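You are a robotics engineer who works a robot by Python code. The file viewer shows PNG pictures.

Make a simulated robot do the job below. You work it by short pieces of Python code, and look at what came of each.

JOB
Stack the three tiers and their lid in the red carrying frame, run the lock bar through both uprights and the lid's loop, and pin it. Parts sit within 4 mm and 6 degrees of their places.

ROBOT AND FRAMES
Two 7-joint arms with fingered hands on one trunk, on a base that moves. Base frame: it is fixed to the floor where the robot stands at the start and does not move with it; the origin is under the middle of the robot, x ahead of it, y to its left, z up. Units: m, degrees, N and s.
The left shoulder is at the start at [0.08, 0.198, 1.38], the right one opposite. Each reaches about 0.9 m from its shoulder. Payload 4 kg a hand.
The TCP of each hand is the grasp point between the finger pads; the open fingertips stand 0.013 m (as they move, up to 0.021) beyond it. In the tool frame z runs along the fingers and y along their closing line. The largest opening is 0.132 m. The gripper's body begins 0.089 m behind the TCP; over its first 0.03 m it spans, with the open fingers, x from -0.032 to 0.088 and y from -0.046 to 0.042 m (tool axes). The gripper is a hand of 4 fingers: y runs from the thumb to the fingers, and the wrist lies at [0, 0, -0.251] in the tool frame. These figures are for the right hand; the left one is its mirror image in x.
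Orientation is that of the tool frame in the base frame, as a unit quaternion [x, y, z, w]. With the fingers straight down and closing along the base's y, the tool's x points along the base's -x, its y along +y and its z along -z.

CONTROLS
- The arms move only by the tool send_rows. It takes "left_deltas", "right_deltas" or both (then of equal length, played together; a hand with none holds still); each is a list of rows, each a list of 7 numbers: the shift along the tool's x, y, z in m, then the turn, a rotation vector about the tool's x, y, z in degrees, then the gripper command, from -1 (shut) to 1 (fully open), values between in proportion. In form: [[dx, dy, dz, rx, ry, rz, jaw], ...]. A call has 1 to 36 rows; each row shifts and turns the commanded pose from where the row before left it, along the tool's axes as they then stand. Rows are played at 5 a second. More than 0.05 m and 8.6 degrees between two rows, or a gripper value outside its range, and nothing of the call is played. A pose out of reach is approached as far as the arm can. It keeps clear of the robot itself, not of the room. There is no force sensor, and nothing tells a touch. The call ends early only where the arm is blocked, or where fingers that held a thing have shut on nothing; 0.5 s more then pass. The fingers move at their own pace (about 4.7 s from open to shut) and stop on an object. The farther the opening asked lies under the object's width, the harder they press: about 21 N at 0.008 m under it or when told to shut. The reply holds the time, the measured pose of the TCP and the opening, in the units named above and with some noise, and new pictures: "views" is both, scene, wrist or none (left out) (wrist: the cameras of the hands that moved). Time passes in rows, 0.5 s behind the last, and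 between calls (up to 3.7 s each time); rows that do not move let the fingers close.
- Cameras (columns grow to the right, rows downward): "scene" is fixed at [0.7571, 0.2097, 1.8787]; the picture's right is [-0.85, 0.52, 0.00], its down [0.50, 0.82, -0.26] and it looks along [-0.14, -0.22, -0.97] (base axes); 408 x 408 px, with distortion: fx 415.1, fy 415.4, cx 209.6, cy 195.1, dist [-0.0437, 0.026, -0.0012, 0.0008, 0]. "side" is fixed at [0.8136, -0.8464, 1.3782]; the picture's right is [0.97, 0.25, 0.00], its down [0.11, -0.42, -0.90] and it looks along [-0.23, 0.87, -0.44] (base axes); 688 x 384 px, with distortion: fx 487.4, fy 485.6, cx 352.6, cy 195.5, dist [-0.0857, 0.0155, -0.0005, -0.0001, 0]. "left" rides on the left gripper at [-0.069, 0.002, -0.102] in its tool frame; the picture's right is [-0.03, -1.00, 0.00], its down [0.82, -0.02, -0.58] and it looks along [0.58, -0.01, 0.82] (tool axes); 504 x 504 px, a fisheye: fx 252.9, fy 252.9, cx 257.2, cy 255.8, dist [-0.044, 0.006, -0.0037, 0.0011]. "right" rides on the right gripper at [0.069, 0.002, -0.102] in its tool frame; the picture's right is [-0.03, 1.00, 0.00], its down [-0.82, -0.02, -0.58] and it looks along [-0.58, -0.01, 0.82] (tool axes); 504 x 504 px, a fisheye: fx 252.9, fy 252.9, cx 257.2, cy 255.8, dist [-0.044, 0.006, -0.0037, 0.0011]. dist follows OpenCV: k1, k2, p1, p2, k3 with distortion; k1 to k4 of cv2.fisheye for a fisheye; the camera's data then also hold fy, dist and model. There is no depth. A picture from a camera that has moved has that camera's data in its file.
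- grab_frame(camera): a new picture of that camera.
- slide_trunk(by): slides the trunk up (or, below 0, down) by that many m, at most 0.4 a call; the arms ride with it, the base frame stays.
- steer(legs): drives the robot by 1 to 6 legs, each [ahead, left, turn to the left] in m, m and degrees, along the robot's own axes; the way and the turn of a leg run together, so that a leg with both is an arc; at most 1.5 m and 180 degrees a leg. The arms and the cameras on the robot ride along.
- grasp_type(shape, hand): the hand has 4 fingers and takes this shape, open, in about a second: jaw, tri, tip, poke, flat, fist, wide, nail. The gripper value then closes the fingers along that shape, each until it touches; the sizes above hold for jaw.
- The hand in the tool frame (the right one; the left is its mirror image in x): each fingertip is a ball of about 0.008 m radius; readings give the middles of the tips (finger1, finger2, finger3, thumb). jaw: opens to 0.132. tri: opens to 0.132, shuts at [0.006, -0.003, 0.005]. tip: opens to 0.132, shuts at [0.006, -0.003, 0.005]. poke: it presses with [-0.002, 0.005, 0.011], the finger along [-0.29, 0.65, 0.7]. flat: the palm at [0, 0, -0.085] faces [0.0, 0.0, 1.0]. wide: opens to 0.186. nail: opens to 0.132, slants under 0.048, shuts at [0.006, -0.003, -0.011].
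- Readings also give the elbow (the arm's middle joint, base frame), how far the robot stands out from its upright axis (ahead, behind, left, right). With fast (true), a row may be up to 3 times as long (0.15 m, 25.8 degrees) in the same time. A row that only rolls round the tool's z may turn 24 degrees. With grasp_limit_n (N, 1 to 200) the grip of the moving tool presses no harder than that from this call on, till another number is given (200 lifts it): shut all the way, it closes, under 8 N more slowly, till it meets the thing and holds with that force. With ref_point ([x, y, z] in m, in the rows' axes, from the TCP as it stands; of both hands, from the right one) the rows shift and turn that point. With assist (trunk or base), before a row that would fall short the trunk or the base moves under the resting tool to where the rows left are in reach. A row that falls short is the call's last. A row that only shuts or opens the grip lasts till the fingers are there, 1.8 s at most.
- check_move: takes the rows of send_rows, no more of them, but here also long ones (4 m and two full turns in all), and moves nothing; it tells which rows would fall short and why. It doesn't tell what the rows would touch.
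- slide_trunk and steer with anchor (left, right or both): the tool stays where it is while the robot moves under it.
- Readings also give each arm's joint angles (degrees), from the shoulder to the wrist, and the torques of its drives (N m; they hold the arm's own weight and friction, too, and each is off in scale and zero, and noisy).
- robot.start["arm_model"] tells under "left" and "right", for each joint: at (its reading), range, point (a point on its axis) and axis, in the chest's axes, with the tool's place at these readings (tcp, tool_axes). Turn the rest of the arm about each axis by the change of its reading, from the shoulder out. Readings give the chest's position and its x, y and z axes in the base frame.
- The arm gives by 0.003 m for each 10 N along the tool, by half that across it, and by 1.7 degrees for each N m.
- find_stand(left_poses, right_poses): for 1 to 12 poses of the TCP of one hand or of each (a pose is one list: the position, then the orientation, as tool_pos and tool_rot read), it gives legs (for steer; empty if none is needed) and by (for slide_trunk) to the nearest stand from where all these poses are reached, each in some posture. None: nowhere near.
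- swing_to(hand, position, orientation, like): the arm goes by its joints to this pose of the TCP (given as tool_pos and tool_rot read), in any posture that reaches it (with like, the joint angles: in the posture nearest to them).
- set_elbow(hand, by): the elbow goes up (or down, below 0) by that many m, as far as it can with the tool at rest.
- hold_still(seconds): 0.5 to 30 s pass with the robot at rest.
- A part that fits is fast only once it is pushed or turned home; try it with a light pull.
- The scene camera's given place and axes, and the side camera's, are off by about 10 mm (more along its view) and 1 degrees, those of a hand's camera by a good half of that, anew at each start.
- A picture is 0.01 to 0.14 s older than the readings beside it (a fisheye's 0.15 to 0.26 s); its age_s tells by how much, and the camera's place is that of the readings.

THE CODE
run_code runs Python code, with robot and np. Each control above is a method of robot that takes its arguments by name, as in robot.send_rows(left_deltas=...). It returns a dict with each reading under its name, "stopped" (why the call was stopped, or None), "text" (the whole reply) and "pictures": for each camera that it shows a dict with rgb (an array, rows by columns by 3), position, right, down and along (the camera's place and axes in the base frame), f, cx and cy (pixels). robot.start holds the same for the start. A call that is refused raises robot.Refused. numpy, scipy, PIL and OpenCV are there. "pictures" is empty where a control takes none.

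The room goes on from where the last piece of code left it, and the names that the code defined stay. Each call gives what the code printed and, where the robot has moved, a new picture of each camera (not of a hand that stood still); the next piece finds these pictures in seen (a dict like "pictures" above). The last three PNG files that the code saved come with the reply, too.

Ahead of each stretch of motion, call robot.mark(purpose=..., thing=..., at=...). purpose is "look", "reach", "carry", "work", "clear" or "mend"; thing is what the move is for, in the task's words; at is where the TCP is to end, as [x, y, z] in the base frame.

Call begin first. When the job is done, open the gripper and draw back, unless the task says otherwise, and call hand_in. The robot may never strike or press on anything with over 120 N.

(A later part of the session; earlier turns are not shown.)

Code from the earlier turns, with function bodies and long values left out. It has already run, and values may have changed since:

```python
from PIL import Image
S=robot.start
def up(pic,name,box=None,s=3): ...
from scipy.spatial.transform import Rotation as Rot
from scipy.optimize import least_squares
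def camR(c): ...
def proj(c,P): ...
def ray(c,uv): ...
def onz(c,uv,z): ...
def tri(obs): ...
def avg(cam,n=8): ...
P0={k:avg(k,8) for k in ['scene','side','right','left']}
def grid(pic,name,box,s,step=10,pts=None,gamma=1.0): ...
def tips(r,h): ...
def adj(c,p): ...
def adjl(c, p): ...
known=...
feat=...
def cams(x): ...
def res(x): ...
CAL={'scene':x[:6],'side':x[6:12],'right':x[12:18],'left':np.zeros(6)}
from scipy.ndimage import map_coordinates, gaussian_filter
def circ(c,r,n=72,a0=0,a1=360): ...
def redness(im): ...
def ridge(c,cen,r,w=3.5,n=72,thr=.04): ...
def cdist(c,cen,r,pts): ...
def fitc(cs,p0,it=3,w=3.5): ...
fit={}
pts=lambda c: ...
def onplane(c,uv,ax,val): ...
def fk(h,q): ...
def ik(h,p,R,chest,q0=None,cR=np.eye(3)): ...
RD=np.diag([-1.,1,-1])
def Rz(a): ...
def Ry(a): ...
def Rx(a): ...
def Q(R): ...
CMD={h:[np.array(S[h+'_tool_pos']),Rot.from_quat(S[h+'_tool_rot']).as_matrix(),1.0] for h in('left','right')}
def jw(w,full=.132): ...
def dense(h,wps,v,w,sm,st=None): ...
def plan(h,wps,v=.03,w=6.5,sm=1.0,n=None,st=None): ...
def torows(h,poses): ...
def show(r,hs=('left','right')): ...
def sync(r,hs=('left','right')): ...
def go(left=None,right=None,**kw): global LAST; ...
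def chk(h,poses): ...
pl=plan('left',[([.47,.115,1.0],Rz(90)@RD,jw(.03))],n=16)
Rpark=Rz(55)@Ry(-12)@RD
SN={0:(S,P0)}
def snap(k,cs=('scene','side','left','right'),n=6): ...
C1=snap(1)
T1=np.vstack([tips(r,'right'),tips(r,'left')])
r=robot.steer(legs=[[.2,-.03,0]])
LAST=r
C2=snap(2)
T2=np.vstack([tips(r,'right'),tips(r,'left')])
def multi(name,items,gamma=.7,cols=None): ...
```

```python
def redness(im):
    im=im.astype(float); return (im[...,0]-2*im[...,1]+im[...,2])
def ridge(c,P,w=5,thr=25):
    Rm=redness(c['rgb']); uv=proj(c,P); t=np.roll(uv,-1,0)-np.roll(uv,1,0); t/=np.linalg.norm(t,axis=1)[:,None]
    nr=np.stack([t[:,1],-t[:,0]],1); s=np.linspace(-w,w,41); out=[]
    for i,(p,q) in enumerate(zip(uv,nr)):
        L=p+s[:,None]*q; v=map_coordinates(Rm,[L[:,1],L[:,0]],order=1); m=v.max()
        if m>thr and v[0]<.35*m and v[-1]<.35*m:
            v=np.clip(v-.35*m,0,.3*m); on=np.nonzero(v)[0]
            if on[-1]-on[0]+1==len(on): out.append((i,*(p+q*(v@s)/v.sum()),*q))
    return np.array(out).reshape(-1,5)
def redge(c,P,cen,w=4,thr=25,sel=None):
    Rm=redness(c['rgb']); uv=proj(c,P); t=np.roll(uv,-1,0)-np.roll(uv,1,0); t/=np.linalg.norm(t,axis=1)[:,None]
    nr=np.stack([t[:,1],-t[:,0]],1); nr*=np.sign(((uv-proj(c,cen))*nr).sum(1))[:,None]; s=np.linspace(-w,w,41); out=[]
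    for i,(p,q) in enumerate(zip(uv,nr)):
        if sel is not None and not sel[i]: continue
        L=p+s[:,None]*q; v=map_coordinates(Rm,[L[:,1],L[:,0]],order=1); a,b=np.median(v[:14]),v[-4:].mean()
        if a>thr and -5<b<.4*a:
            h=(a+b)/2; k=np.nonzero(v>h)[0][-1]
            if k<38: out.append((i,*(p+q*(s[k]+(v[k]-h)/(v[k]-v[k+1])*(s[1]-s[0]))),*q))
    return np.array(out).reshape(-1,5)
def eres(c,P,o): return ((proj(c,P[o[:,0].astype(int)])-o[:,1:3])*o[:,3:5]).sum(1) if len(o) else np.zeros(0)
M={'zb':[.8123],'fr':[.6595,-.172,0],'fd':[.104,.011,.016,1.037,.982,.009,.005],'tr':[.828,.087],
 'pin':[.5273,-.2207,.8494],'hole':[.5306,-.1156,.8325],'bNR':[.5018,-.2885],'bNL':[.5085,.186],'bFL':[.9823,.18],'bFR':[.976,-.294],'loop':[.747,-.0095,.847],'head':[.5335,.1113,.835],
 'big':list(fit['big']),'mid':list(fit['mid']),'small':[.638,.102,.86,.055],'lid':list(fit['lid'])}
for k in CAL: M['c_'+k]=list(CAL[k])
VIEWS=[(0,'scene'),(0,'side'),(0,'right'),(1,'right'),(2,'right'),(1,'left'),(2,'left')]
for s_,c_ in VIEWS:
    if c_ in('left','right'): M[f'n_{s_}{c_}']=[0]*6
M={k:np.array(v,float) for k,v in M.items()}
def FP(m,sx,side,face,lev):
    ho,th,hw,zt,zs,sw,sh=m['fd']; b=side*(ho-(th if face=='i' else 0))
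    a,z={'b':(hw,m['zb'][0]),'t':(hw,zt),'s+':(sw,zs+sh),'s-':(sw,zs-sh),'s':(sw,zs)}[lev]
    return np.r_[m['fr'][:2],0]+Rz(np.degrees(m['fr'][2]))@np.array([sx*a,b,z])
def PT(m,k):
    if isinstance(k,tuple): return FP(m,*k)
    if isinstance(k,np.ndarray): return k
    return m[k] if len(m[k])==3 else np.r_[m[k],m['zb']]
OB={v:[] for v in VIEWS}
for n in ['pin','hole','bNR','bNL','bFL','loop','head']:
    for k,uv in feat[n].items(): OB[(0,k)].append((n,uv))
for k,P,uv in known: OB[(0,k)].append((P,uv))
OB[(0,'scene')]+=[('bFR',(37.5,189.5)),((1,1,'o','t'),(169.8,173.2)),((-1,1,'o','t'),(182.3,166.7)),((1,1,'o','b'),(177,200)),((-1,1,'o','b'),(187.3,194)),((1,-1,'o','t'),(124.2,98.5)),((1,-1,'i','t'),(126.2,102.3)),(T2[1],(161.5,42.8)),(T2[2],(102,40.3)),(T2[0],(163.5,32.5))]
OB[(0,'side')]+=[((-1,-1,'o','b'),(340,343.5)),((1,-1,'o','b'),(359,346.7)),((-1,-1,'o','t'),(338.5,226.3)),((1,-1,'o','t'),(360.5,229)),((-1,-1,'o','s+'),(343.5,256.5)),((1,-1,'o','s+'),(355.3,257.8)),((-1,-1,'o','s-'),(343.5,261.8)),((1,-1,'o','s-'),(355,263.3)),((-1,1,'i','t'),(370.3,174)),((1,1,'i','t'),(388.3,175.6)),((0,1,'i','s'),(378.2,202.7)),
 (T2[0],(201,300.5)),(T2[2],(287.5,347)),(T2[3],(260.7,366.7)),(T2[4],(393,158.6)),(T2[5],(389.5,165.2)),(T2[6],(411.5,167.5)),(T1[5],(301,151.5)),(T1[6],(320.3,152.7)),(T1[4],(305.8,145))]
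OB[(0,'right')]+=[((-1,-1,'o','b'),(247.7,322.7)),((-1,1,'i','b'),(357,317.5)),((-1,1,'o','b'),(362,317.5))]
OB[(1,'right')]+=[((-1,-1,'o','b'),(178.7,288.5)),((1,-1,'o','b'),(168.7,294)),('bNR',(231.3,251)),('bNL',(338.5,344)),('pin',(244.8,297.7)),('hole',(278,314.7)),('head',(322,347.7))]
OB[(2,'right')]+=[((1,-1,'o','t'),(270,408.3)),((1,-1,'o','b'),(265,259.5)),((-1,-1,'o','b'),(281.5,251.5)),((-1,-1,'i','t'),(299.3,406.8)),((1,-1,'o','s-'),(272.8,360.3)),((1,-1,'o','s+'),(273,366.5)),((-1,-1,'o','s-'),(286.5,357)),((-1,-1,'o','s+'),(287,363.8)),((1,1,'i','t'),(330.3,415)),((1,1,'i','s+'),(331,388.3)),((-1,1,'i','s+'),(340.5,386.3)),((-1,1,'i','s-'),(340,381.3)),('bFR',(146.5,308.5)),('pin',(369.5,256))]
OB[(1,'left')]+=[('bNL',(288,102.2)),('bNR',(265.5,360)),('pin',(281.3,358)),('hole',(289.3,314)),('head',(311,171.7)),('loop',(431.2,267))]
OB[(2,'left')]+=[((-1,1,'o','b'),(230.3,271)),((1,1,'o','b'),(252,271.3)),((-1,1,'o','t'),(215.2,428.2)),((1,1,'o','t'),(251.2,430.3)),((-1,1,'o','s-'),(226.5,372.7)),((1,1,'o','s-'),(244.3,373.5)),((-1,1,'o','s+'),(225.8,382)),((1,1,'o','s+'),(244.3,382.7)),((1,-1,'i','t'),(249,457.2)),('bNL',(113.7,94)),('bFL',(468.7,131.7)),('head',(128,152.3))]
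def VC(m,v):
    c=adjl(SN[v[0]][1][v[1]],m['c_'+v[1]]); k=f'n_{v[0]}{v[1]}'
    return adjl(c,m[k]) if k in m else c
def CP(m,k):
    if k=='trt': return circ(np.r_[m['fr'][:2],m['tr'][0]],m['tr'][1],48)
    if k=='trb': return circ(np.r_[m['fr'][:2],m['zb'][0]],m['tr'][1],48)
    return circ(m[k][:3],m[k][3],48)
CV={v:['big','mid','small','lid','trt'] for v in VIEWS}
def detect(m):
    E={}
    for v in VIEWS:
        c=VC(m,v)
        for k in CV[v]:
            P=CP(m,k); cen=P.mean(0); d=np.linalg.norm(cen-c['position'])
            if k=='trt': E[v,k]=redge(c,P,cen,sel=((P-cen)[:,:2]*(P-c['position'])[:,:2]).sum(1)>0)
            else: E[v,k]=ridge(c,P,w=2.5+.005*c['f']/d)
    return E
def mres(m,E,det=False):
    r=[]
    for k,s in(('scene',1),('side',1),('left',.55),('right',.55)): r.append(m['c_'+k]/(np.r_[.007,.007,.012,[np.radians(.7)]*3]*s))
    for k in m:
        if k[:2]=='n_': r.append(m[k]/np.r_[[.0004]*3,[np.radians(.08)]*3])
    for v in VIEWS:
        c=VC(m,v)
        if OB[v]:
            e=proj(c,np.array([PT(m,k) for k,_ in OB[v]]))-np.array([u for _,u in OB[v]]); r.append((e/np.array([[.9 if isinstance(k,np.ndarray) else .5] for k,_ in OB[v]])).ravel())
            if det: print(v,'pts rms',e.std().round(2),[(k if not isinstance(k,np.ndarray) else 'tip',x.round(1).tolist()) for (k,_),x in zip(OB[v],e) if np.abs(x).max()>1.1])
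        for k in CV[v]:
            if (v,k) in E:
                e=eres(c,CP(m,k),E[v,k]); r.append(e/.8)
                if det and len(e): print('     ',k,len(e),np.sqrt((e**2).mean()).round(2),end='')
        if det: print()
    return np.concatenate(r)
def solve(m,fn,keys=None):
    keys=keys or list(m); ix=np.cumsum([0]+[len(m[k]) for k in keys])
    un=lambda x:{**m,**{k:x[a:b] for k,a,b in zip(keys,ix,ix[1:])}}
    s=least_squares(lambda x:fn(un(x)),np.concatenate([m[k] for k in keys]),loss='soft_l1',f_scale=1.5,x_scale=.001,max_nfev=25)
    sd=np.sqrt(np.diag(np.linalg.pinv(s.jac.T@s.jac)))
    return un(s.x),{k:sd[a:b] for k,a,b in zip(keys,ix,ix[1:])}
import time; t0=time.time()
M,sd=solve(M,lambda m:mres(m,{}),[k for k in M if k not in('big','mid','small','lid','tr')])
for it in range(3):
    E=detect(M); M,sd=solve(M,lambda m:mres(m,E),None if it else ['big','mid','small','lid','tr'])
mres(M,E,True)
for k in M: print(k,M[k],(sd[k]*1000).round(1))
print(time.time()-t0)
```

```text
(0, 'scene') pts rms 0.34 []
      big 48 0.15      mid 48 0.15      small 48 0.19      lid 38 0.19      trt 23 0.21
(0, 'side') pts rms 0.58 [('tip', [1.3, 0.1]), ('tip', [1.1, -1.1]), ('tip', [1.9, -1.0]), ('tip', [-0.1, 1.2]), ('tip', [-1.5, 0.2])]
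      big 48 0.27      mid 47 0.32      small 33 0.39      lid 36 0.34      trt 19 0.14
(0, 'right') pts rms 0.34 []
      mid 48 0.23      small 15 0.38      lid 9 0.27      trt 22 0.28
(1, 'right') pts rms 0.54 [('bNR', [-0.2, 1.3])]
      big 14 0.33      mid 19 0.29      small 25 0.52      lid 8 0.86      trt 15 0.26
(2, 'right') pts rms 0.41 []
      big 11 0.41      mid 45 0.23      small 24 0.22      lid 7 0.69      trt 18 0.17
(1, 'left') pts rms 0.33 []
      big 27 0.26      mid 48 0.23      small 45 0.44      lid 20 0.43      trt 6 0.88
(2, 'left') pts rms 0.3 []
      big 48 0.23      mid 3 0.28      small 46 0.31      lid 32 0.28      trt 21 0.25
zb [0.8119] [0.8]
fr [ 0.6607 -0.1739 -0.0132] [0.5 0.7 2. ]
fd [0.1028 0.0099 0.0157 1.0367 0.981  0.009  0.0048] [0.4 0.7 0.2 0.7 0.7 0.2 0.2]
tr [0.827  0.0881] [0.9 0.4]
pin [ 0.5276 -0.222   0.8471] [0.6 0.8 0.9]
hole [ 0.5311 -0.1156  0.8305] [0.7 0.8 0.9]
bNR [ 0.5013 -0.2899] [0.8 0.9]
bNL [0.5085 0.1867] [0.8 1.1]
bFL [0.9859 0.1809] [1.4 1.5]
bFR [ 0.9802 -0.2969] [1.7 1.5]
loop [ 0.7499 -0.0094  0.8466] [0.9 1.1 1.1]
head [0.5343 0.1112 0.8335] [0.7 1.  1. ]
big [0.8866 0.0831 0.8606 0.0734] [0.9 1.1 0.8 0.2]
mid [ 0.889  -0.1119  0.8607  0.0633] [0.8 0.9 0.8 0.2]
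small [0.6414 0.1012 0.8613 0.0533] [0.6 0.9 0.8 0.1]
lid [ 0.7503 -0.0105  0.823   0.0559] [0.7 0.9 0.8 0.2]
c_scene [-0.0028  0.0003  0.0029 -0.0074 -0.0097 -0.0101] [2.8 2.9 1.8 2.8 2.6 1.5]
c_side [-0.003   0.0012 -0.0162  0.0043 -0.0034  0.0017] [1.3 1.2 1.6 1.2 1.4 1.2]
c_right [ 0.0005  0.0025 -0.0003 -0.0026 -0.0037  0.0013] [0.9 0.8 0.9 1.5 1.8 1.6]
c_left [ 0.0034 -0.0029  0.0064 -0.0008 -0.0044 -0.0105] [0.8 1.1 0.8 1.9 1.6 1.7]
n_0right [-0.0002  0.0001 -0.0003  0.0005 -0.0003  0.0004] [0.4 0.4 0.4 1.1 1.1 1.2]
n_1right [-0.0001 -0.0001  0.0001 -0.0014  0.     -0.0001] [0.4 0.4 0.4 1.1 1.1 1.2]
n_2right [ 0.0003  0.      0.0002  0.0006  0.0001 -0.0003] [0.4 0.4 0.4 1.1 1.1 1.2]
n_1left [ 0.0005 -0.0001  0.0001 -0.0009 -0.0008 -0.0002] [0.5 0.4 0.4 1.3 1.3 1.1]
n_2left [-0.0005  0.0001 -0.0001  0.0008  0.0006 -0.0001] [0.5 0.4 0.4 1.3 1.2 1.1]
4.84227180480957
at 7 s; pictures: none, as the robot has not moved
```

```python
for k in CAL: CAL[k]=M['c_'+k]
for k in ['big','mid','small']:
    p=np.array([.820,M[k][3]+.008])
    for it in range(3):
        O=[]
        for v in [(0,'side'),(0,'right'),(1,'right'),(2,'right'),(1,'left'),(2,'left')]:
            c=VC(M,v); P=circ(np.r_[M[k][:2],p[0]],p[1],72); o=ridge(c,P,w=3.5,thr=18); cen=P.mean(0)
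            d=(cen-c['position'])[:2]; d/=np.linalg.norm(d); ok=((P-cen)[:,:2]@d)<-.4*p[1]
            O.append((c,o[ok[o[:,0].astype(int)]]))
        s=least_squares(lambda p:np.concatenate([eres(c,circ(np.r_[M[k][:2],p[0]],p[1],72),o) for c,o in O]),p,loss='soft_l1',x_scale=.001); p=s.x
    print(k,p,[len(o) for c,o in O],s.fun.std())
multi('a.png',[(C1['left'],(330,125,450,245),6),(C1['right'],(255,335,320,380),10)],gamma=.6)
Rg=Ry(-2)@Rz(90)@RD
p1=plan('left',[([.80,.0831,.93],Rg),([.8128,.0831,.895],Rg)]); chk('left',p1)
chk('left',plan('left',[([.8128,.0831,.895],Rg),([.8128,.0831,.851],Rg)]))
```

```text
big [0.8206 0.0844] [13, 0, 13, 4, 24, 22] 0.30162397186141815
mid [0.8195 0.073 ] [27, 27, 18, 26, 19, 4] 0.2570794034148715
small [0.8207 0.0644] [13, 0, 27, 18, 21, 1] 0.2630866629496433
8 rows: every row is in reach
left fingertips at the last pose, as now bent (base frame): [[0.789, 0.1, 0.89], [0.789, 0.064, 0.89], [0.835, 0.064, 0.892], [0.835, 0.1, 0.891]]
10 rows: every row is in reach
left fingertips at the last pose, as now bent (base frame): [[0.789, 0.1, 0.846], [0.789, 0.064, 0.846], [0.835, 0.064, 0.848], [0.835, 0.1, 0.847]]
at 7 s; pictures: scene, side, a.png
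```

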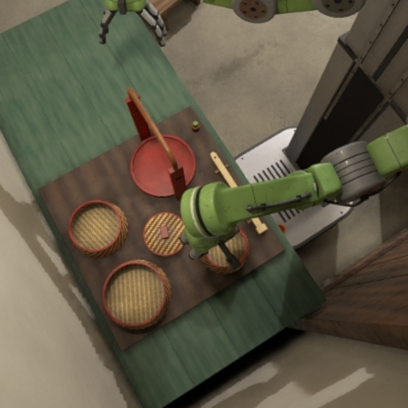

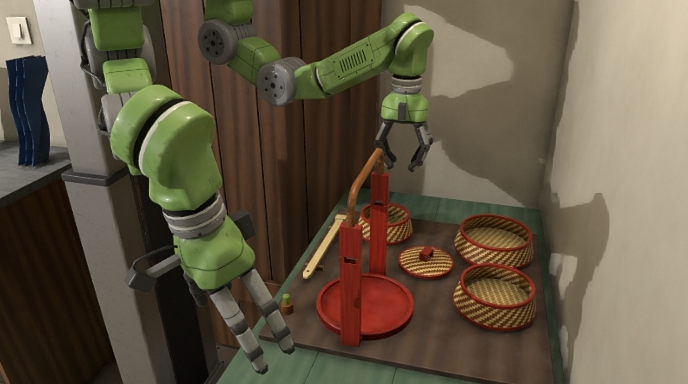

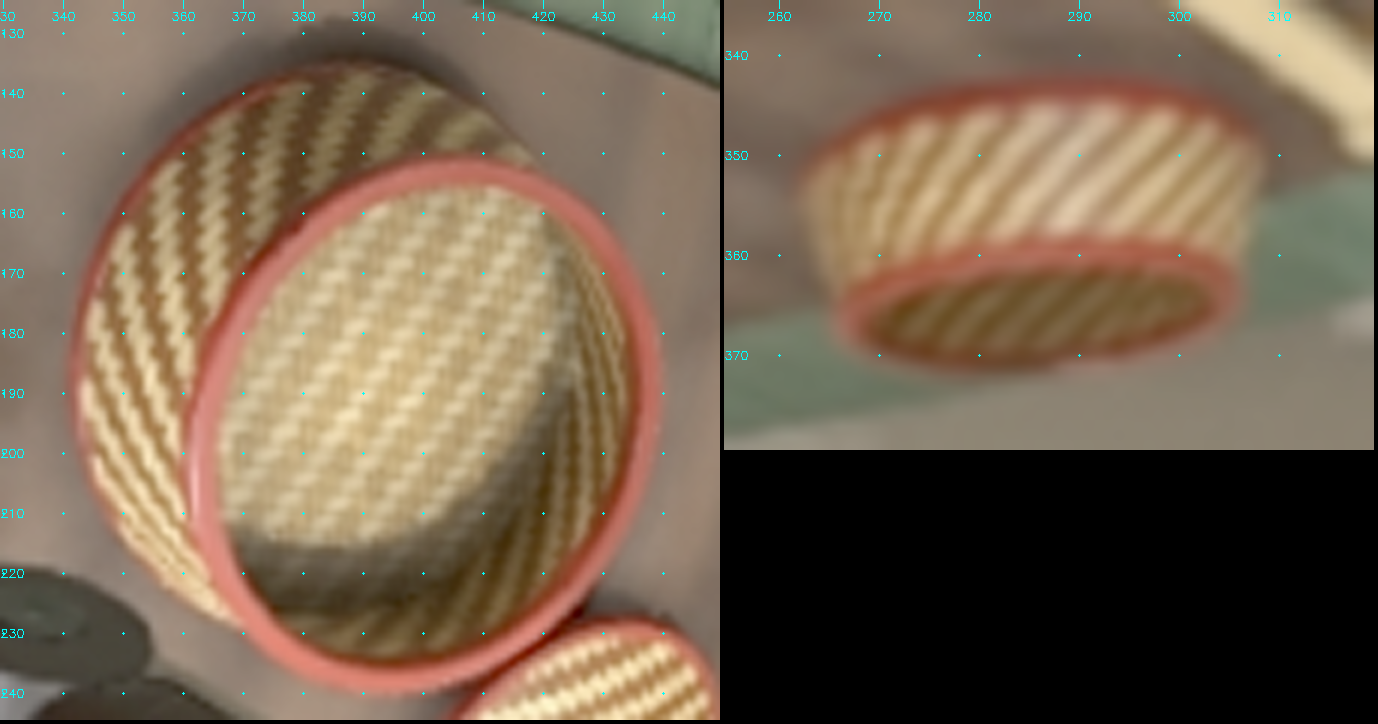

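```python
Rg=Rz(90)@RD
robot.mark(purpose='reach',thing='largest tier',at=[.812,.0831,.851])
r=go(left=plan('left',[([.812,.0831,.905],Rg),([.812,.0831,.851],Rg,None,.015)]))
C3=snap(3)
def fitpose(cs,cen,rad,n0=(0,0),it=4,free=True,w0=None):
    p=np.r_[cen,np.radians(n0)]
    def PP(p): return p[:3]+circ([0,0,0],rad,72)@Rot.from_rotvec([p[3],p[4],0]).as_matrix().T
    for i in range(it):
        O=[ridge(c,PP(p),w=(2.5+.005*c['f']/np.linalg.norm(p[:3]-c['position']))*((w0 or 1.6) if i<2 else 1)) for c in cs]
        s=least_squares(lambda p:np.concatenate([eres(c,PP(p),o) for c,o in zip(cs,O)]+[p[3:]*(0.1 if free else 1e4)]),p,loss='soft_l1',f_scale=.5,x_scale=.001); p=s.x
    print('centre',p[:3],'tilt about x,y',np.degrees(p[3:]).round(1),'n',[len(o) for o in O],'rms',s.fun.std().round(2))
    return p,PP(p)
p,PPb=fitpose([C3['left'],C3['side'],C3['scene'],C3['right']],M['big'][:3],M['big'][3])
p,PPb=fitpose([C3['left']],M['big'][:3],M['big'][3],free=False)
grid(C3['left'],'a.png',(0,0,504,504),2,step=50,pts=np.vstack([proj(C3['left'],PPb),proj(C3['left'],tips(r,'left'))]),gamma=.7);
```

```text
t 9.6 stopped None chest [0.2085, -0.031, 1.3839] out [0.669, 0.275, 0.275, 0.523]
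left [0.8118, 0.0824, 0.8515] err mm [-0.2 -0.7  0.5] deg [-0.08  0.08  0.24] open 0.0297 q [-9.2, 30.1, 13.5, 46.3, 144.8, 109.3, -25.9]
   tq [-0.35, 13.62, 15.14, 8.98, 0.09, -0.04, 0.07] tips [[-0.0176, 0.0231, 0.005], [0.0182, 0.0227, 0.005], [0.0179, -0.0234, 0.0052], [-0.0186, -0.0232, 0.0059]]
centre [0.8867 0.0833 0.8598] tilt about x,y [-0.5  0.6] n [59, 52, 37, 15] rms 0.52
centre [0.8864 0.083  0.8594] tilt about x,y [-0.  0.] n [60] rms 0.62
at 10 s; pictures: scene, left, side, a.png
```

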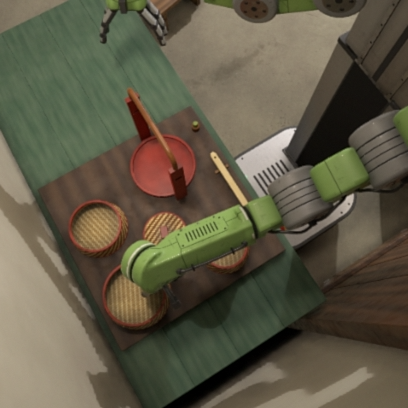

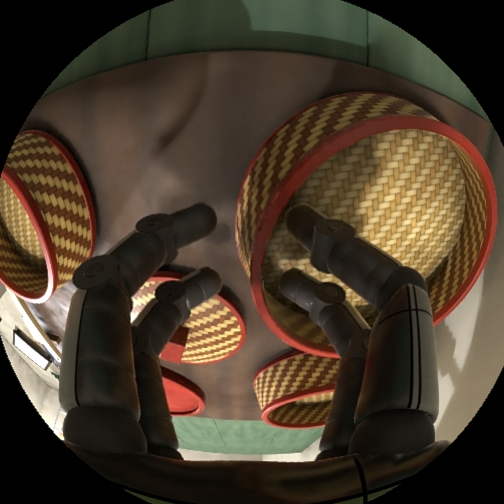

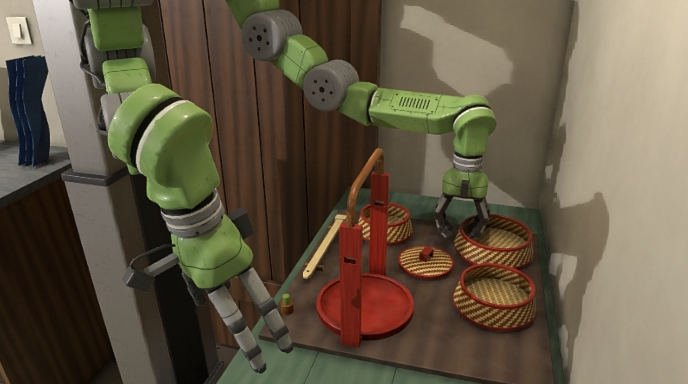

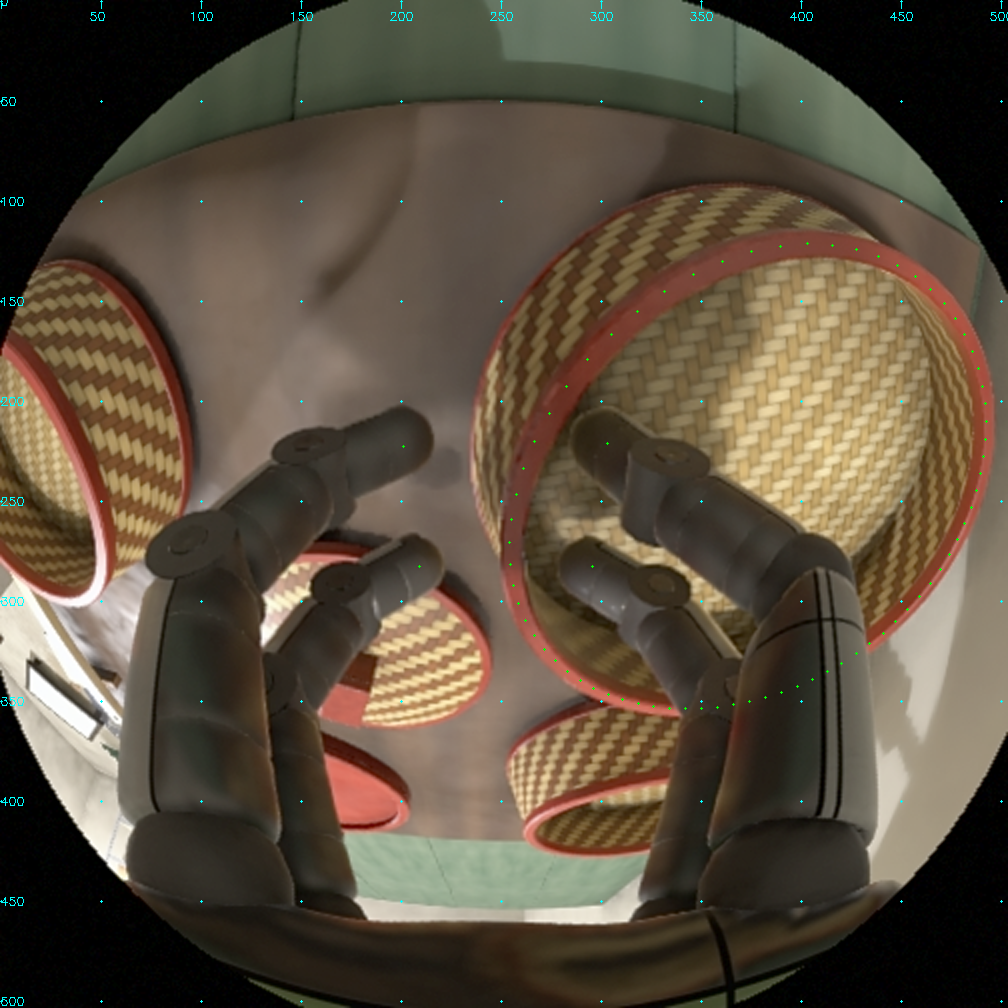

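```python
def grip(h,j,n=1,**kw): return go(**{h:[(CMD[h][0],CMD[h][1],j)]*n},**kw)
r=grip('left',-1,2)
c=snap('g1',n=2); fitpose([c['left']],M['big'][:3],M['big'][3])
robot.mark(purpose='carry',thing='largest tier',at=[.586,-.174,.86])
r=go(left=plan('left',[([.810,.0831,.881],Rg,-1,.008)]))
C4=snap(4)
p,PPb=fitpose([C4['left']],M['big'][:3]+[-.002,0,.029],M['big'][3],w0=3)
multi('a.png',[(C4['side'],(420,170,560,290),6,proj(C4['side'],PPb))]);
```

```text
t 12.0 stopped None chest [0.2088, -0.0309, 1.3839] out [0.664, 0.275, 0.275, 0.523]
left [0.8108, 0.0826, 0.8524] err mm [-1.2 -0.5  1.4] deg [0.08 0.24 0.24] open 0.0031 q [-9.2, 30.2, 13.5, 46.2, 144.7, 109.6, -26.0]
   tq [-0.52, 13.77, 16.49, 9.92, -0.1, 0.03, 0.01] tips [[-0.0175, 0.0062, 0.0043], [0.0186, 0.0062, 0.0041], [0.018, -0.0089, 0.0045], [-0.0185, -0.0087, 0.0048]]
centre [0.8856 0.083  0.8637] tilt about x,y [-0.6  0.8] n [59] rms 0.5
t 13.7 stopped None chest [0.2087, -0.031, 1.3839] out [0.663, 0.275, 0.275, 0.523]
left [0.8101, 0.0821, 0.8832] err mm [ 0.1 -1.   2.2] deg [0.   0.16 0.24] open 0.0031 q [-9.2, 27.1, 18.8, 49.6, 140.5, 117.5, -30.2]
   tq [0.03, 13.84, 16.96, 9.99, -0.12, 0.02, 0.0] tips [[-0.0175, 0.0062, 0.0043], [0.0186, 0.0062, 0.0041], [0.018, -0.0089, 0.0045], [-0.0185, -0.0087, 0.0048]]
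centre [0.8853 0.0825 0.8932] tilt about x,y [-0.5  0.8] n [57] rms 0.84
at 14 s; pictures: scene, left, side, a.png
```

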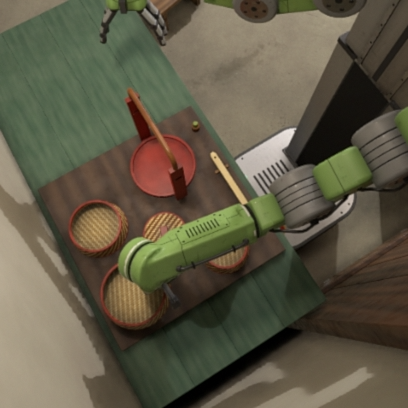

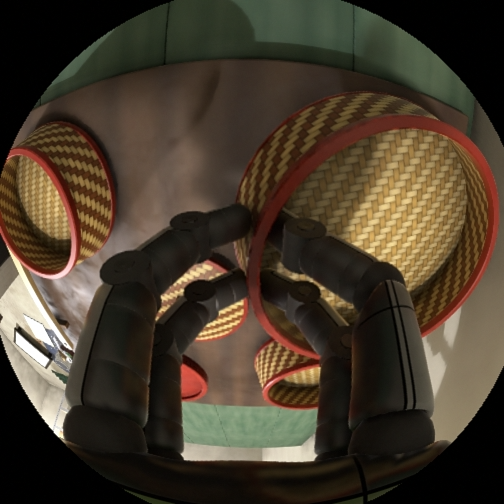

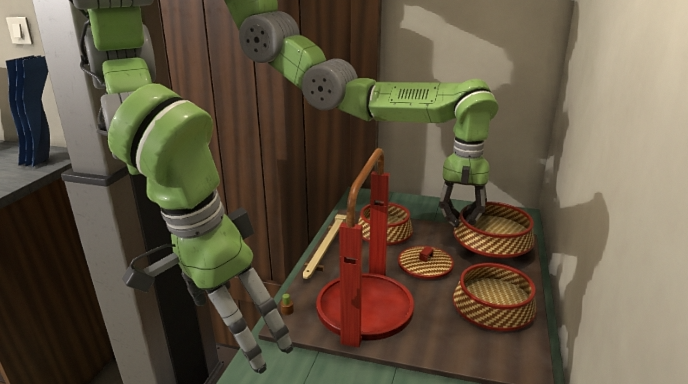

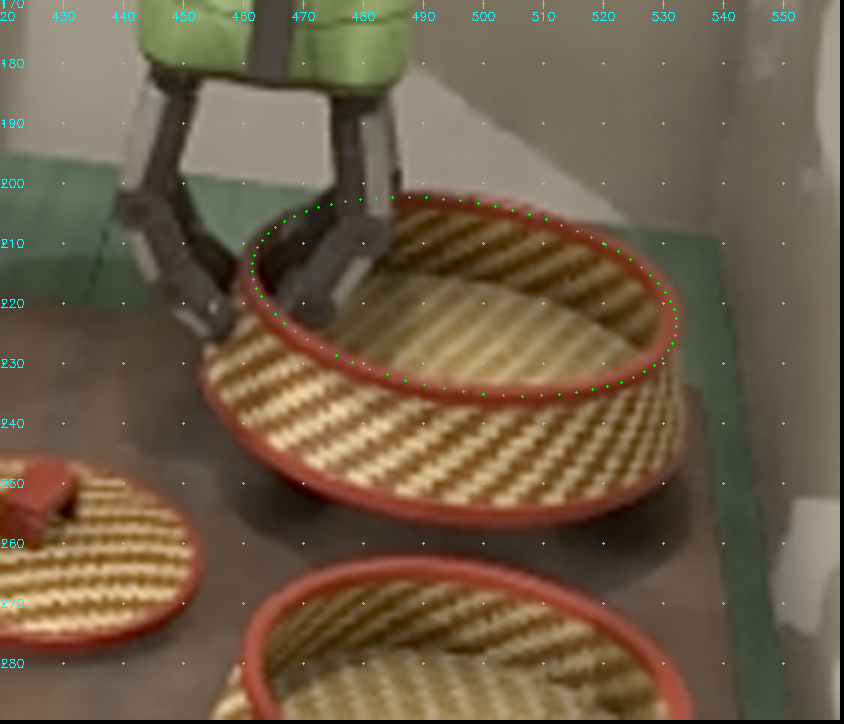

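```python
off=np.array([.0752,.0004])
def W(x,y,z,R=None,v=None):
    w=[[x-off[0],y-off[1],z],R,None]
    return w+[v] if v else w
pp=plan('left',[W(.865,.08,.925,Rg,.018),W(.66,.05,.925),W(.568,.005,.925),W(.531,-.076,.925),W(.545,-.145,.92),W(.59,-.173,.915)],v=.026,sm=1.2)
res_=robot.check_move(left_deltas=torows('left',pp))['text']; print(len(pp),res_)
if 'every row' in res_:
    r=go(left=pp); C5=snap(5)
    p,PPb=fitpose([C5['left']],np.array(r['left_tool_pos'])+[.0752,.0004,.010],M['big'][3],w0=3)
    fitpose([C5['side'],C5['right'],C5['scene']],p[:3],M['big'][3])
    def framepts(m=None):
        m=m or M
        return np.array([FP(m,sx,sd_,f,l) for sx in(-1,1) for sd_ in(-1,1) for f in 'oi' for l in('b','t','s+','s-')])
    grid(C5['left'],'a.png',(0,0,504,504),2,step=0,pts=proj(C5['left'],np.vstack([PPb,CP(M,'trt'),framepts()])),gamma=.7);
```

```text
26 every row is in reach
left fingertips at the last pose, as now bent (base frame): [[0.508, -0.156, 0.911], [0.508, -0.192, 0.911], [0.523, -0.192, 0.91], [0.523, -0.156, 0.91]]
t 19.3 stopped None chest [0.2073, -0.0315, 1.3832] out [0.444, 0.275, 0.29, 0.523]
left [0.5142, -0.1739, 0.9157] err mm [-0.6 -0.5  0.7] deg [0.   0.16 0.08] open 0.0033 q [-56.1, -1.4, 31.7, 81.3, 122.1, 145.3, -1.8]
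   tq [-0.07, 9.2, 14.45, 9.5, 0.0, -0.14, 0.07] tips [[-0.0175, 0.0062, 0.0043], [0.0186, 0.0062, 0.0041], [0.0181, -0.0086, 0.0047], [-0.0187, -0.0091, 0.0052]]
centre [ 0.5892 -0.1734  0.9268] tilt about x,y [-0.1  0.3] n [55] rms 0.73
centre [ 0.5868 -0.1709  0.9281] tilt about x,y [-0.6 -1.1] n [31, 33, 38] rms 0.59
at 19 s; pictures: scene, left, side, a.png
```

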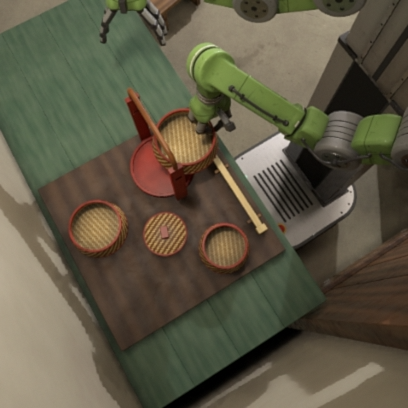

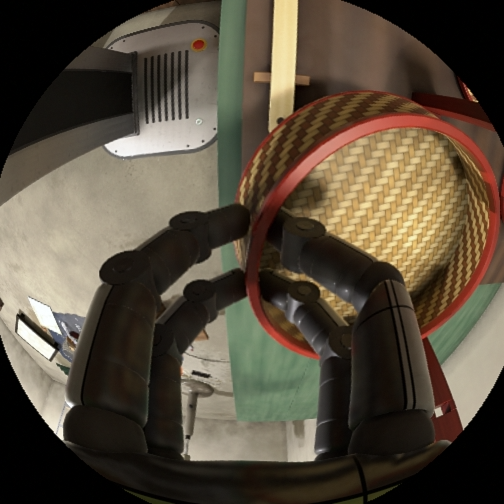

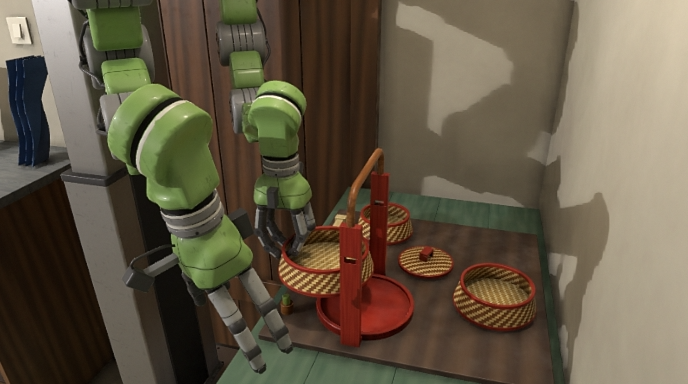

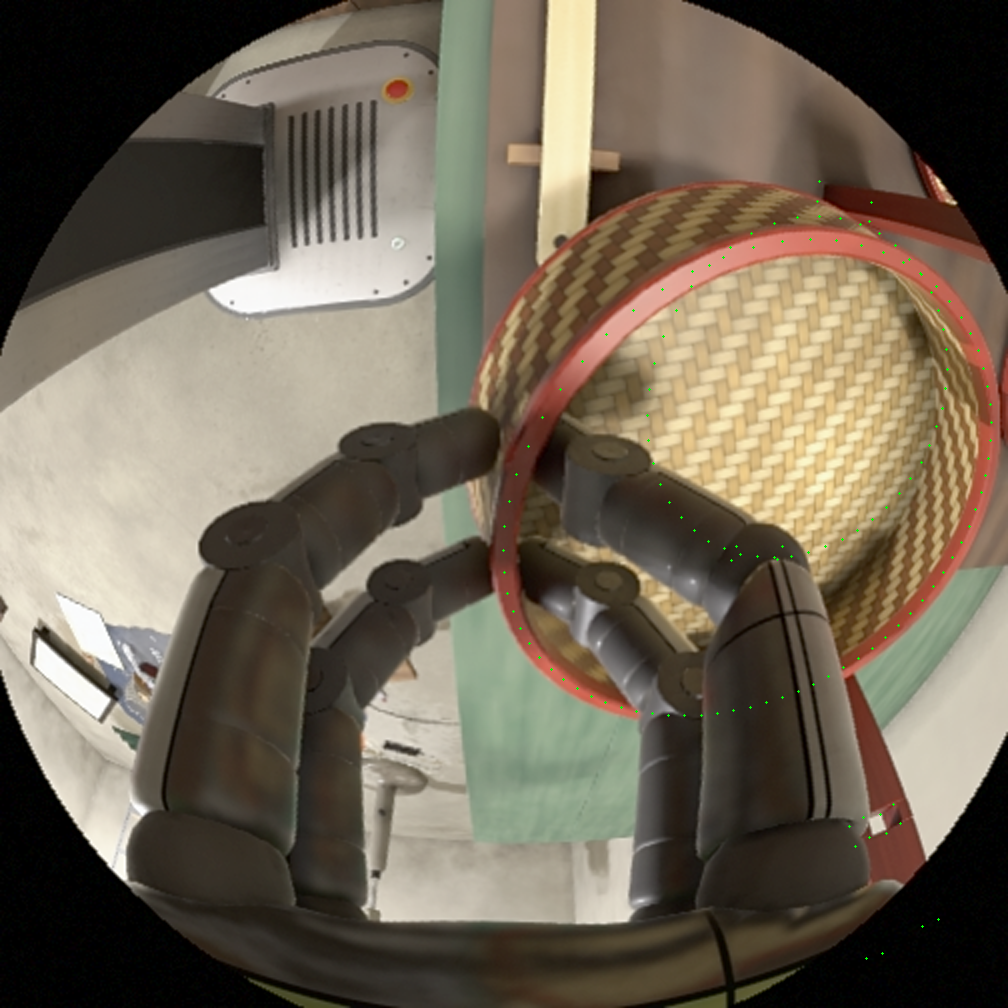

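```python
p0=CMD['left'][0].copy()
r=go(left=plan('left',[(p0+[.02,-.0024,-.008],Rg),(p0+[.0733,-.0024,-.032],Rg),(p0+[.0733,-.0024,-.0455],Rg,None,.008)],v=.015))
C6=snap(6)
p,PPb=fitpose([C6['left']],np.array(r['left_tool_pos'])+[.0752,.0004,.010],M['big'][3],w0=3)
def ext(c,p,rad):
    q,PP=fitpose([c['side'],c['right'],c['scene']],p[:3],rad)
    fitpose([c['side'],c['scene']],q[:3],rad,free=False); fitpose([c['right'],c['scene']],q[:3],rad,free=False)
    return q,PP
q,PPb=ext(C6,p,M['big'][3])
def views(c,PP=None,name='a.png'):
    A=np.vstack([CP(M,'trt'),framepts()]+([PP] if PP is not None else []))
    multi(name,[(c['scene'],(120,115,210,205),5,proj(c['scene'],A),0),(c['side'],(305,195,425,350),4,proj(c['side'],A),0),(c['right'],(245,240,365,410),4,proj(c['right'],A),0)])
views(C6,PPb)
```

```text
t 21.4 stopped None chest [0.2077, -0.0316, 1.3832] out [0.444, 0.275, 0.292, 0.523]
left [0.5877, -0.1756, 0.8703] err mm [-0.4  0.2  0.8] deg [-0.16  0.    0.08] open 0.0033 q [-48.7, 11.0, 20.0, 71.3, 134.6, 127.7, 3.2]
   tq [-0.81, 10.72, 15.16, 10.53, -0.07, -0.13, 0.1] tips [[-0.0183, 0.0072, 0.0038], [0.0175, 0.0071, 0.0048], [0.0181, -0.0086, 0.0047], [-0.0179, -0.009, 0.0039]]
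centre [ 0.6617 -0.1758  0.8821] tilt about x,y [ 0.1 -0.4] n [58] rms 0.6
centre [ 0.6607 -0.1746  0.8842] tilt about x,y [-0.1  0.2] n [44, 22, 37] rms 0.49
centre [ 0.6607 -0.1747  0.8835] tilt about x,y [-0. -0.] n [42, 37] rms 0.26
centre [ 0.6606 -0.174   0.885 ] tilt about x,y [ 0. -0.] n [22, 38] rms 0.31
at 21 s; pictures: scene, left, side, a.png
```

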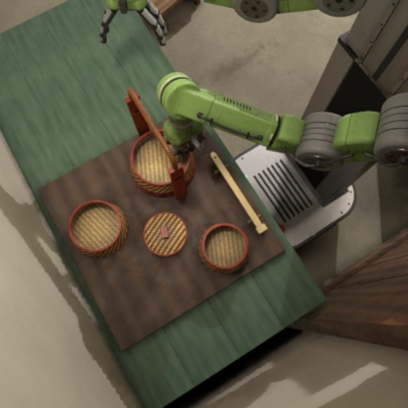

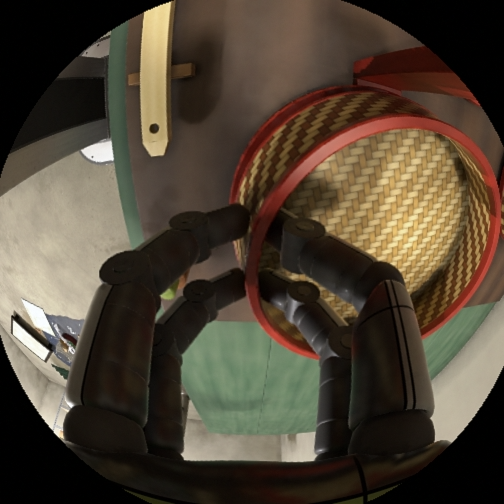

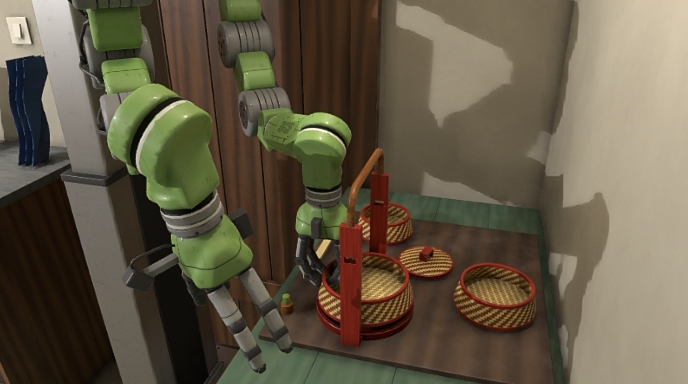

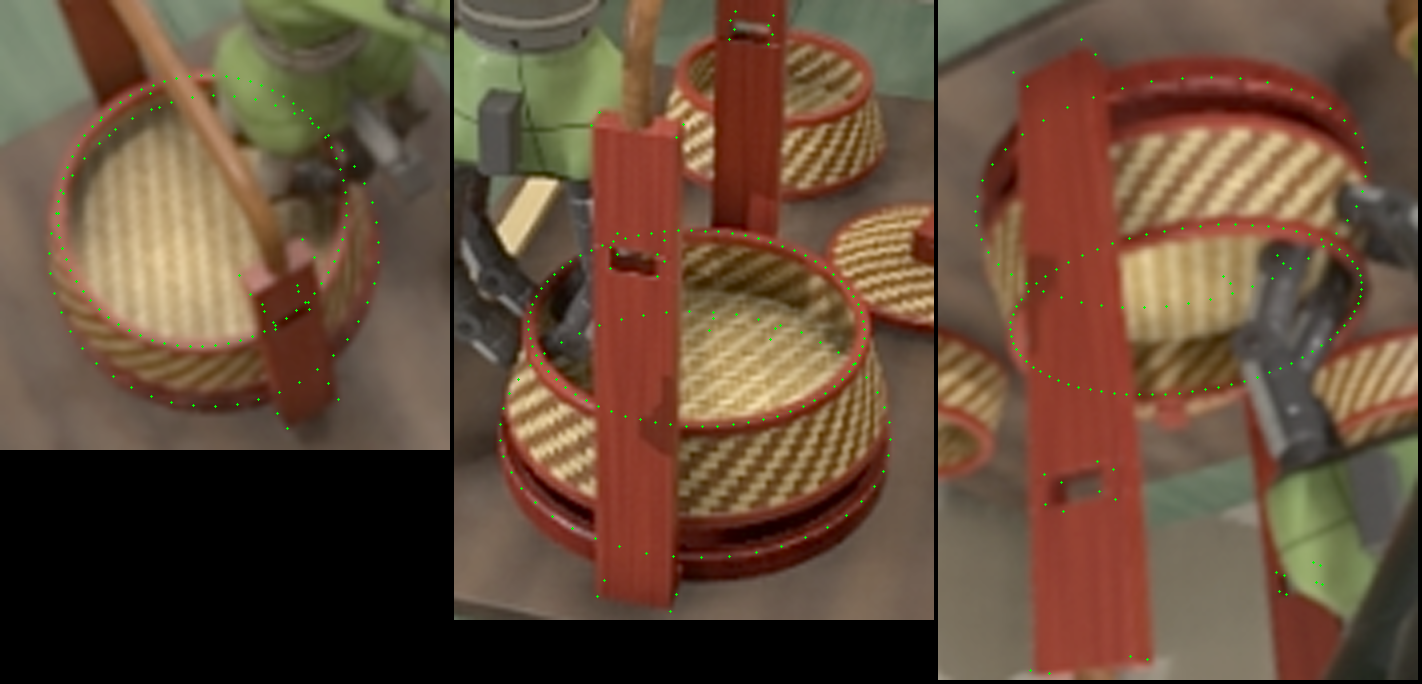

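```python
p0=CMD['left'][0].copy()
r=go(left=plan('left',[(p0+[-.0002,.001,-.003],Rg),(p0+[-.0002,.001,-.0135],Rg)],v=.004))
C7=snap(7)
p,PPb=fitpose([C7['left']],np.array(r['left_tool_pos'])+[.074,0,.012],M['big'][3],w0=3); print('in hand',p[:3]-r['left_tool_pos'])
q,PPb=ext(C7,p,M['big'][3])
multi('a.png',[(C7['side'],(305,240,425,350),6,None,0),(C7['right'],(245,240,365,350),6,None,0)])
```

```text
t 22.7 stopped None chest [0.2073, -0.0312, 1.3833] out [0.444, 0.275, 0.292, 0.523]
left [0.5869, -0.1747, 0.8597] err mm [-1.   0.1  3.7] deg [-0.16  0.    0.08] open 0.0036 q [-48.6, 11.4, 18.4, 70.7, 136.3, 124.9, 4.9]
   tq [-1.01, 9.95, 12.56, 7.64, 0.27, -0.14, 0.1] tips [[-0.0183, 0.0072, 0.0038], [0.0175, 0.0071, 0.0048], [0.0181, -0.0086, 0.0047], [-0.0179, -0.009, 0.0039]]
centre [ 0.6608 -0.1761  0.8708] tilt about x,y [ 0.2 -0.2] n [59] rms 0.56
in hand [ 0.0739 -0.0014  0.0111]
centre [ 0.6604 -0.1741  0.8725] tilt about x,y [0.7 0.2] n [42, 27, 37] rms 0.47
centre [ 0.6605 -0.1744  0.8715] tilt about x,y [-0. -0.] n [41, 37] rms 0.29
centre [ 0.66   -0.1737  0.8729] tilt about x,y [ 0. -0.] n [27, 36] rms 0.27
at 23 s; pictures: scene, left, side, a.png
```

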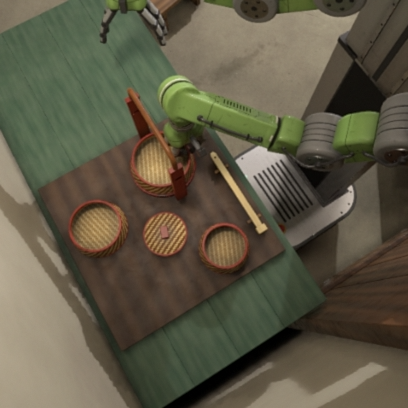

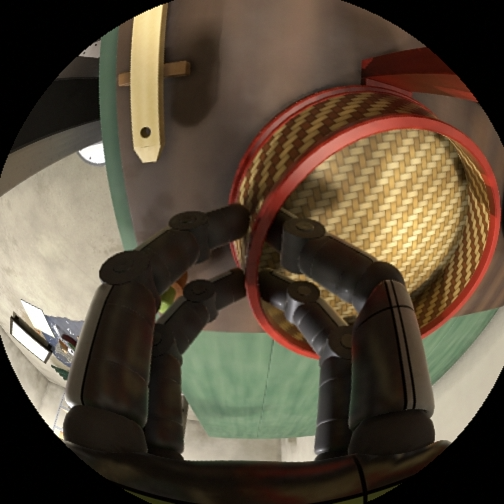

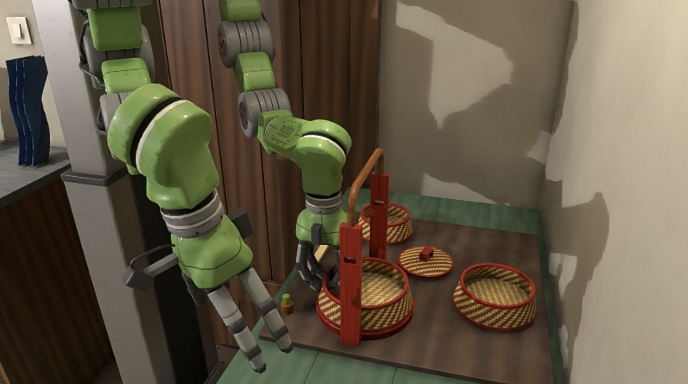

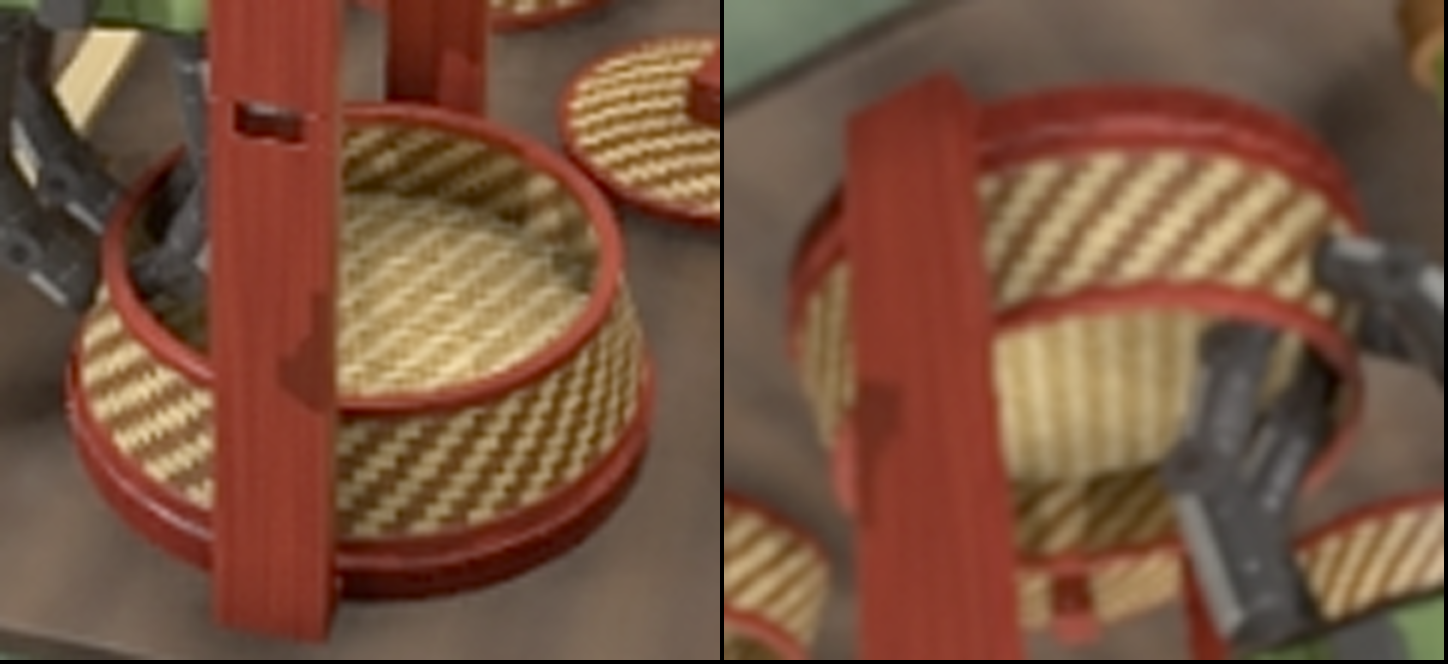

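```python
def frame_cloud():
    ho,th,hw,zt,zs,sw,sh=M['fd']; L=[]
    for s in(-1,1):
        for a in(-hw,0,hw):
            for b in(ho,ho-th):
                L+=[(a,s*b,z) for z in np.linspace(.812,zt,24)]
    for a in(-.006,.006):
        for dz in(-.006,.006):
            L+=[(a,b,1.085+dz) for b in np.linspace(-.09,.09,19)]
        for s in(-1,1): L+=[(a,s*b,z) for z in np.linspace(zt,1.078,6) for b in(.092,.104)]
    return np.array(L)@Rz(np.degrees(M['fr'][2])).T+np.r_[M['fr'][:2],0]
def boxd(X,lo,hi): return np.linalg.norm(np.maximum(np.maximum(np.array(lo)-X,X-np.array(hi)),0),axis=1).min()
def cyld(X,r,z0,z1): return np.hypot(np.maximum(np.hypot(X[:,0],X[:,1])-r,0),np.maximum(np.maximum(z0-X[:,2],X[:,2]-z1),0)).min()
def clear(h,poses,ky=.06):
    F=frame_cloud(); out=[]; ch=np.array(LAST['chest position']); sh=ch+[.079,.198 if h=='left' else -.198,0]
    for p,R,_ in poses:
        X=(F-p)@R
        if h=='left': X=X*[-1,1,1]
        wr=p-.251*R[:,2]; d=(wr-sh)[:2]; t=np.clip((F[:,:2]-sh[:2])@d/(d@d),0,1)
        out.append([boxd(X,[-.028,-ky,-.09],[.028,ky,-.02]),boxd(X,[-.027,-.035,-.02],[.027,.035,.013]),boxd(X,[-.035,-.046,-.12],[.035,.046,-.085]),boxd(X,[-.056,-.008,-.13],[0,.008,-.09]),boxd(X,[0,-.015,-.13],[.09,.015,-.09]),cyld(X,.035,-.18,-.12),cyld(X,.05,-.30,-.18),np.linalg.norm(F[:,:2]-sh[:2]-t[:,None]*d,axis=1).min()-.04])
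    out=np.array(out); print('clear mm',dict(zip(['fingers','tips','palm','box','cam','neck','wrist','arm2d'],zip((out.min(0)*1000).round().tolist(),out.argmin(0).tolist()))))
    return out.min()
p0=CMD['left'][0].copy(); jo=jw(.028)
Rm_=Rz(-40)@Ry(-9)@Rz(90)@RD
a=np.radians(140); gm=np.r_[M['mid'][:2]+.0645*np.array([np.cos(a),np.sin(a)]),.8465]-.005*Rm_[:,2]
pp=plan('left',[(p0+[0,0,.042],Rg,jo,.016),([.556,-.15,.92],Rg),([.556,-.03,.93],Rg),([.65,.04,.93],Rz(-12)@Rg),([.78,-.01,.92],Rz(-30)@Ry(-6)@Rg),(gm+[0,0,.05],Rm_),(gm,Rm_,None,.015)])
print(gm); cl=clear('left',pp); chk('left',pp)
```

```text
[ 0.8389 -0.07    0.8514]
clear mm {'fingers': (27.0, 8), 'tips': (45.0, 10), 'palm': (32.0, 9), 'box': (39.0, 14), 'cam': (43.0, 0), 'neck': (35.0, 2), 'wrist': (17.0, 0), 'arm2d': (27.0, 0)}
25 rows: every row is in reach
left fingertips at the last pose, as now bent (base frame): [[0.845, -0.053, 0.848], [0.822, -0.08, 0.847], [0.834, -0.09, 0.849], [0.857, -0.063, 0.85]]
at 23 s; pictures: scene, side
```

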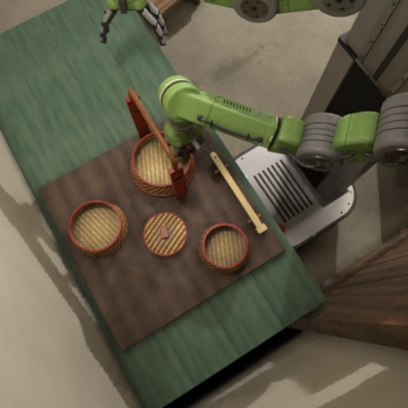

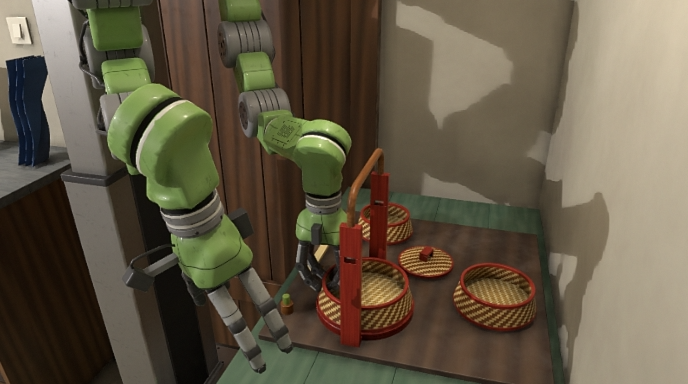

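```python
robot.mark(purpose='clear',thing='largest tier',at=[.556,-.15,.92])
r=grip('left',jo,1)
assert r['left_opening']>.02
robot.mark(purpose='reach',thing='middle tier',at=gm.round(3).tolist())
r=go(left=pp)
C8=snap(8)
print('mid'); p,PPm=fitpose([C8['left']],M['mid'][:3],M['mid'][3]); print('in tool',(p[:3]-r['left_tool_pos'])@Rot.from_quat(r['left_tool_rot']).as_matrix())
print('big'); qb,PPb=ext(C8,q,M['big'][3])
```

```text
t 24.3 stopped None chest [0.2076, -0.0316, 1.3832] out [0.445, 0.275, 0.292, 0.523]
left [0.588, -0.1758, 0.8572] err mm [ 0.1 -1.   1.2] deg [-0.24 -0.24  0.16] open 0.0292 q [-48.6, 11.4, 18.2, 70.6, 136.6, 124.2, 5.3]
   tq [-0.65, 10.68, 13.85, 9.12, 0.01, 0.0, 0.07] tips [[-0.0178, 0.0216, 0.0049], [0.0185, 0.0217, 0.0047], [0.0183, -0.0213, 0.0057], [-0.0181, -0.0228, 0.0049]]
t 29.8 stopped None chest [0.2071, -0.0329, 1.3823] out [0.695, 0.275, 0.284, 0.523]
left [0.8375, -0.0704, 0.8544] err mm [-1.4 -0.4  3. ] deg [-0.09 -0.04 -0.27] open 0.0292 q [-22.1, 43.0, 5.0, 35.2, 156.9, 88.6, -44.9]
   tq [0.07, 14.91, 15.69, 9.41, 0.12, -0.19, 0.06] tips [[-0.0178, 0.0216, 0.0049], [0.0185, 0.0217, 0.0047], [0.0183, -0.0213, 0.0057], [-0.0181, -0.0228, 0.0049]]
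mid
centre [ 0.8871 -0.1132  0.862 ] tilt about x,y [-0.1  0.6] n [57] rms 0.43
in tool [ 0.0006 -0.0659  0.0028]
big
centre [ 0.6607 -0.1743  0.871 ] tilt about x,y [0.6 0.6] n [47, 37, 37] rms 0.38
centre [ 0.6609 -0.1746  0.8703] tilt about x,y [0. 0.] n [47, 36] rms 0.25
centre [ 0.6601 -0.1739  0.8717] tilt about x,y [ 0. -0.] n [38, 38] rms 0.32
at 30 s; pictures: scene, left, side
```

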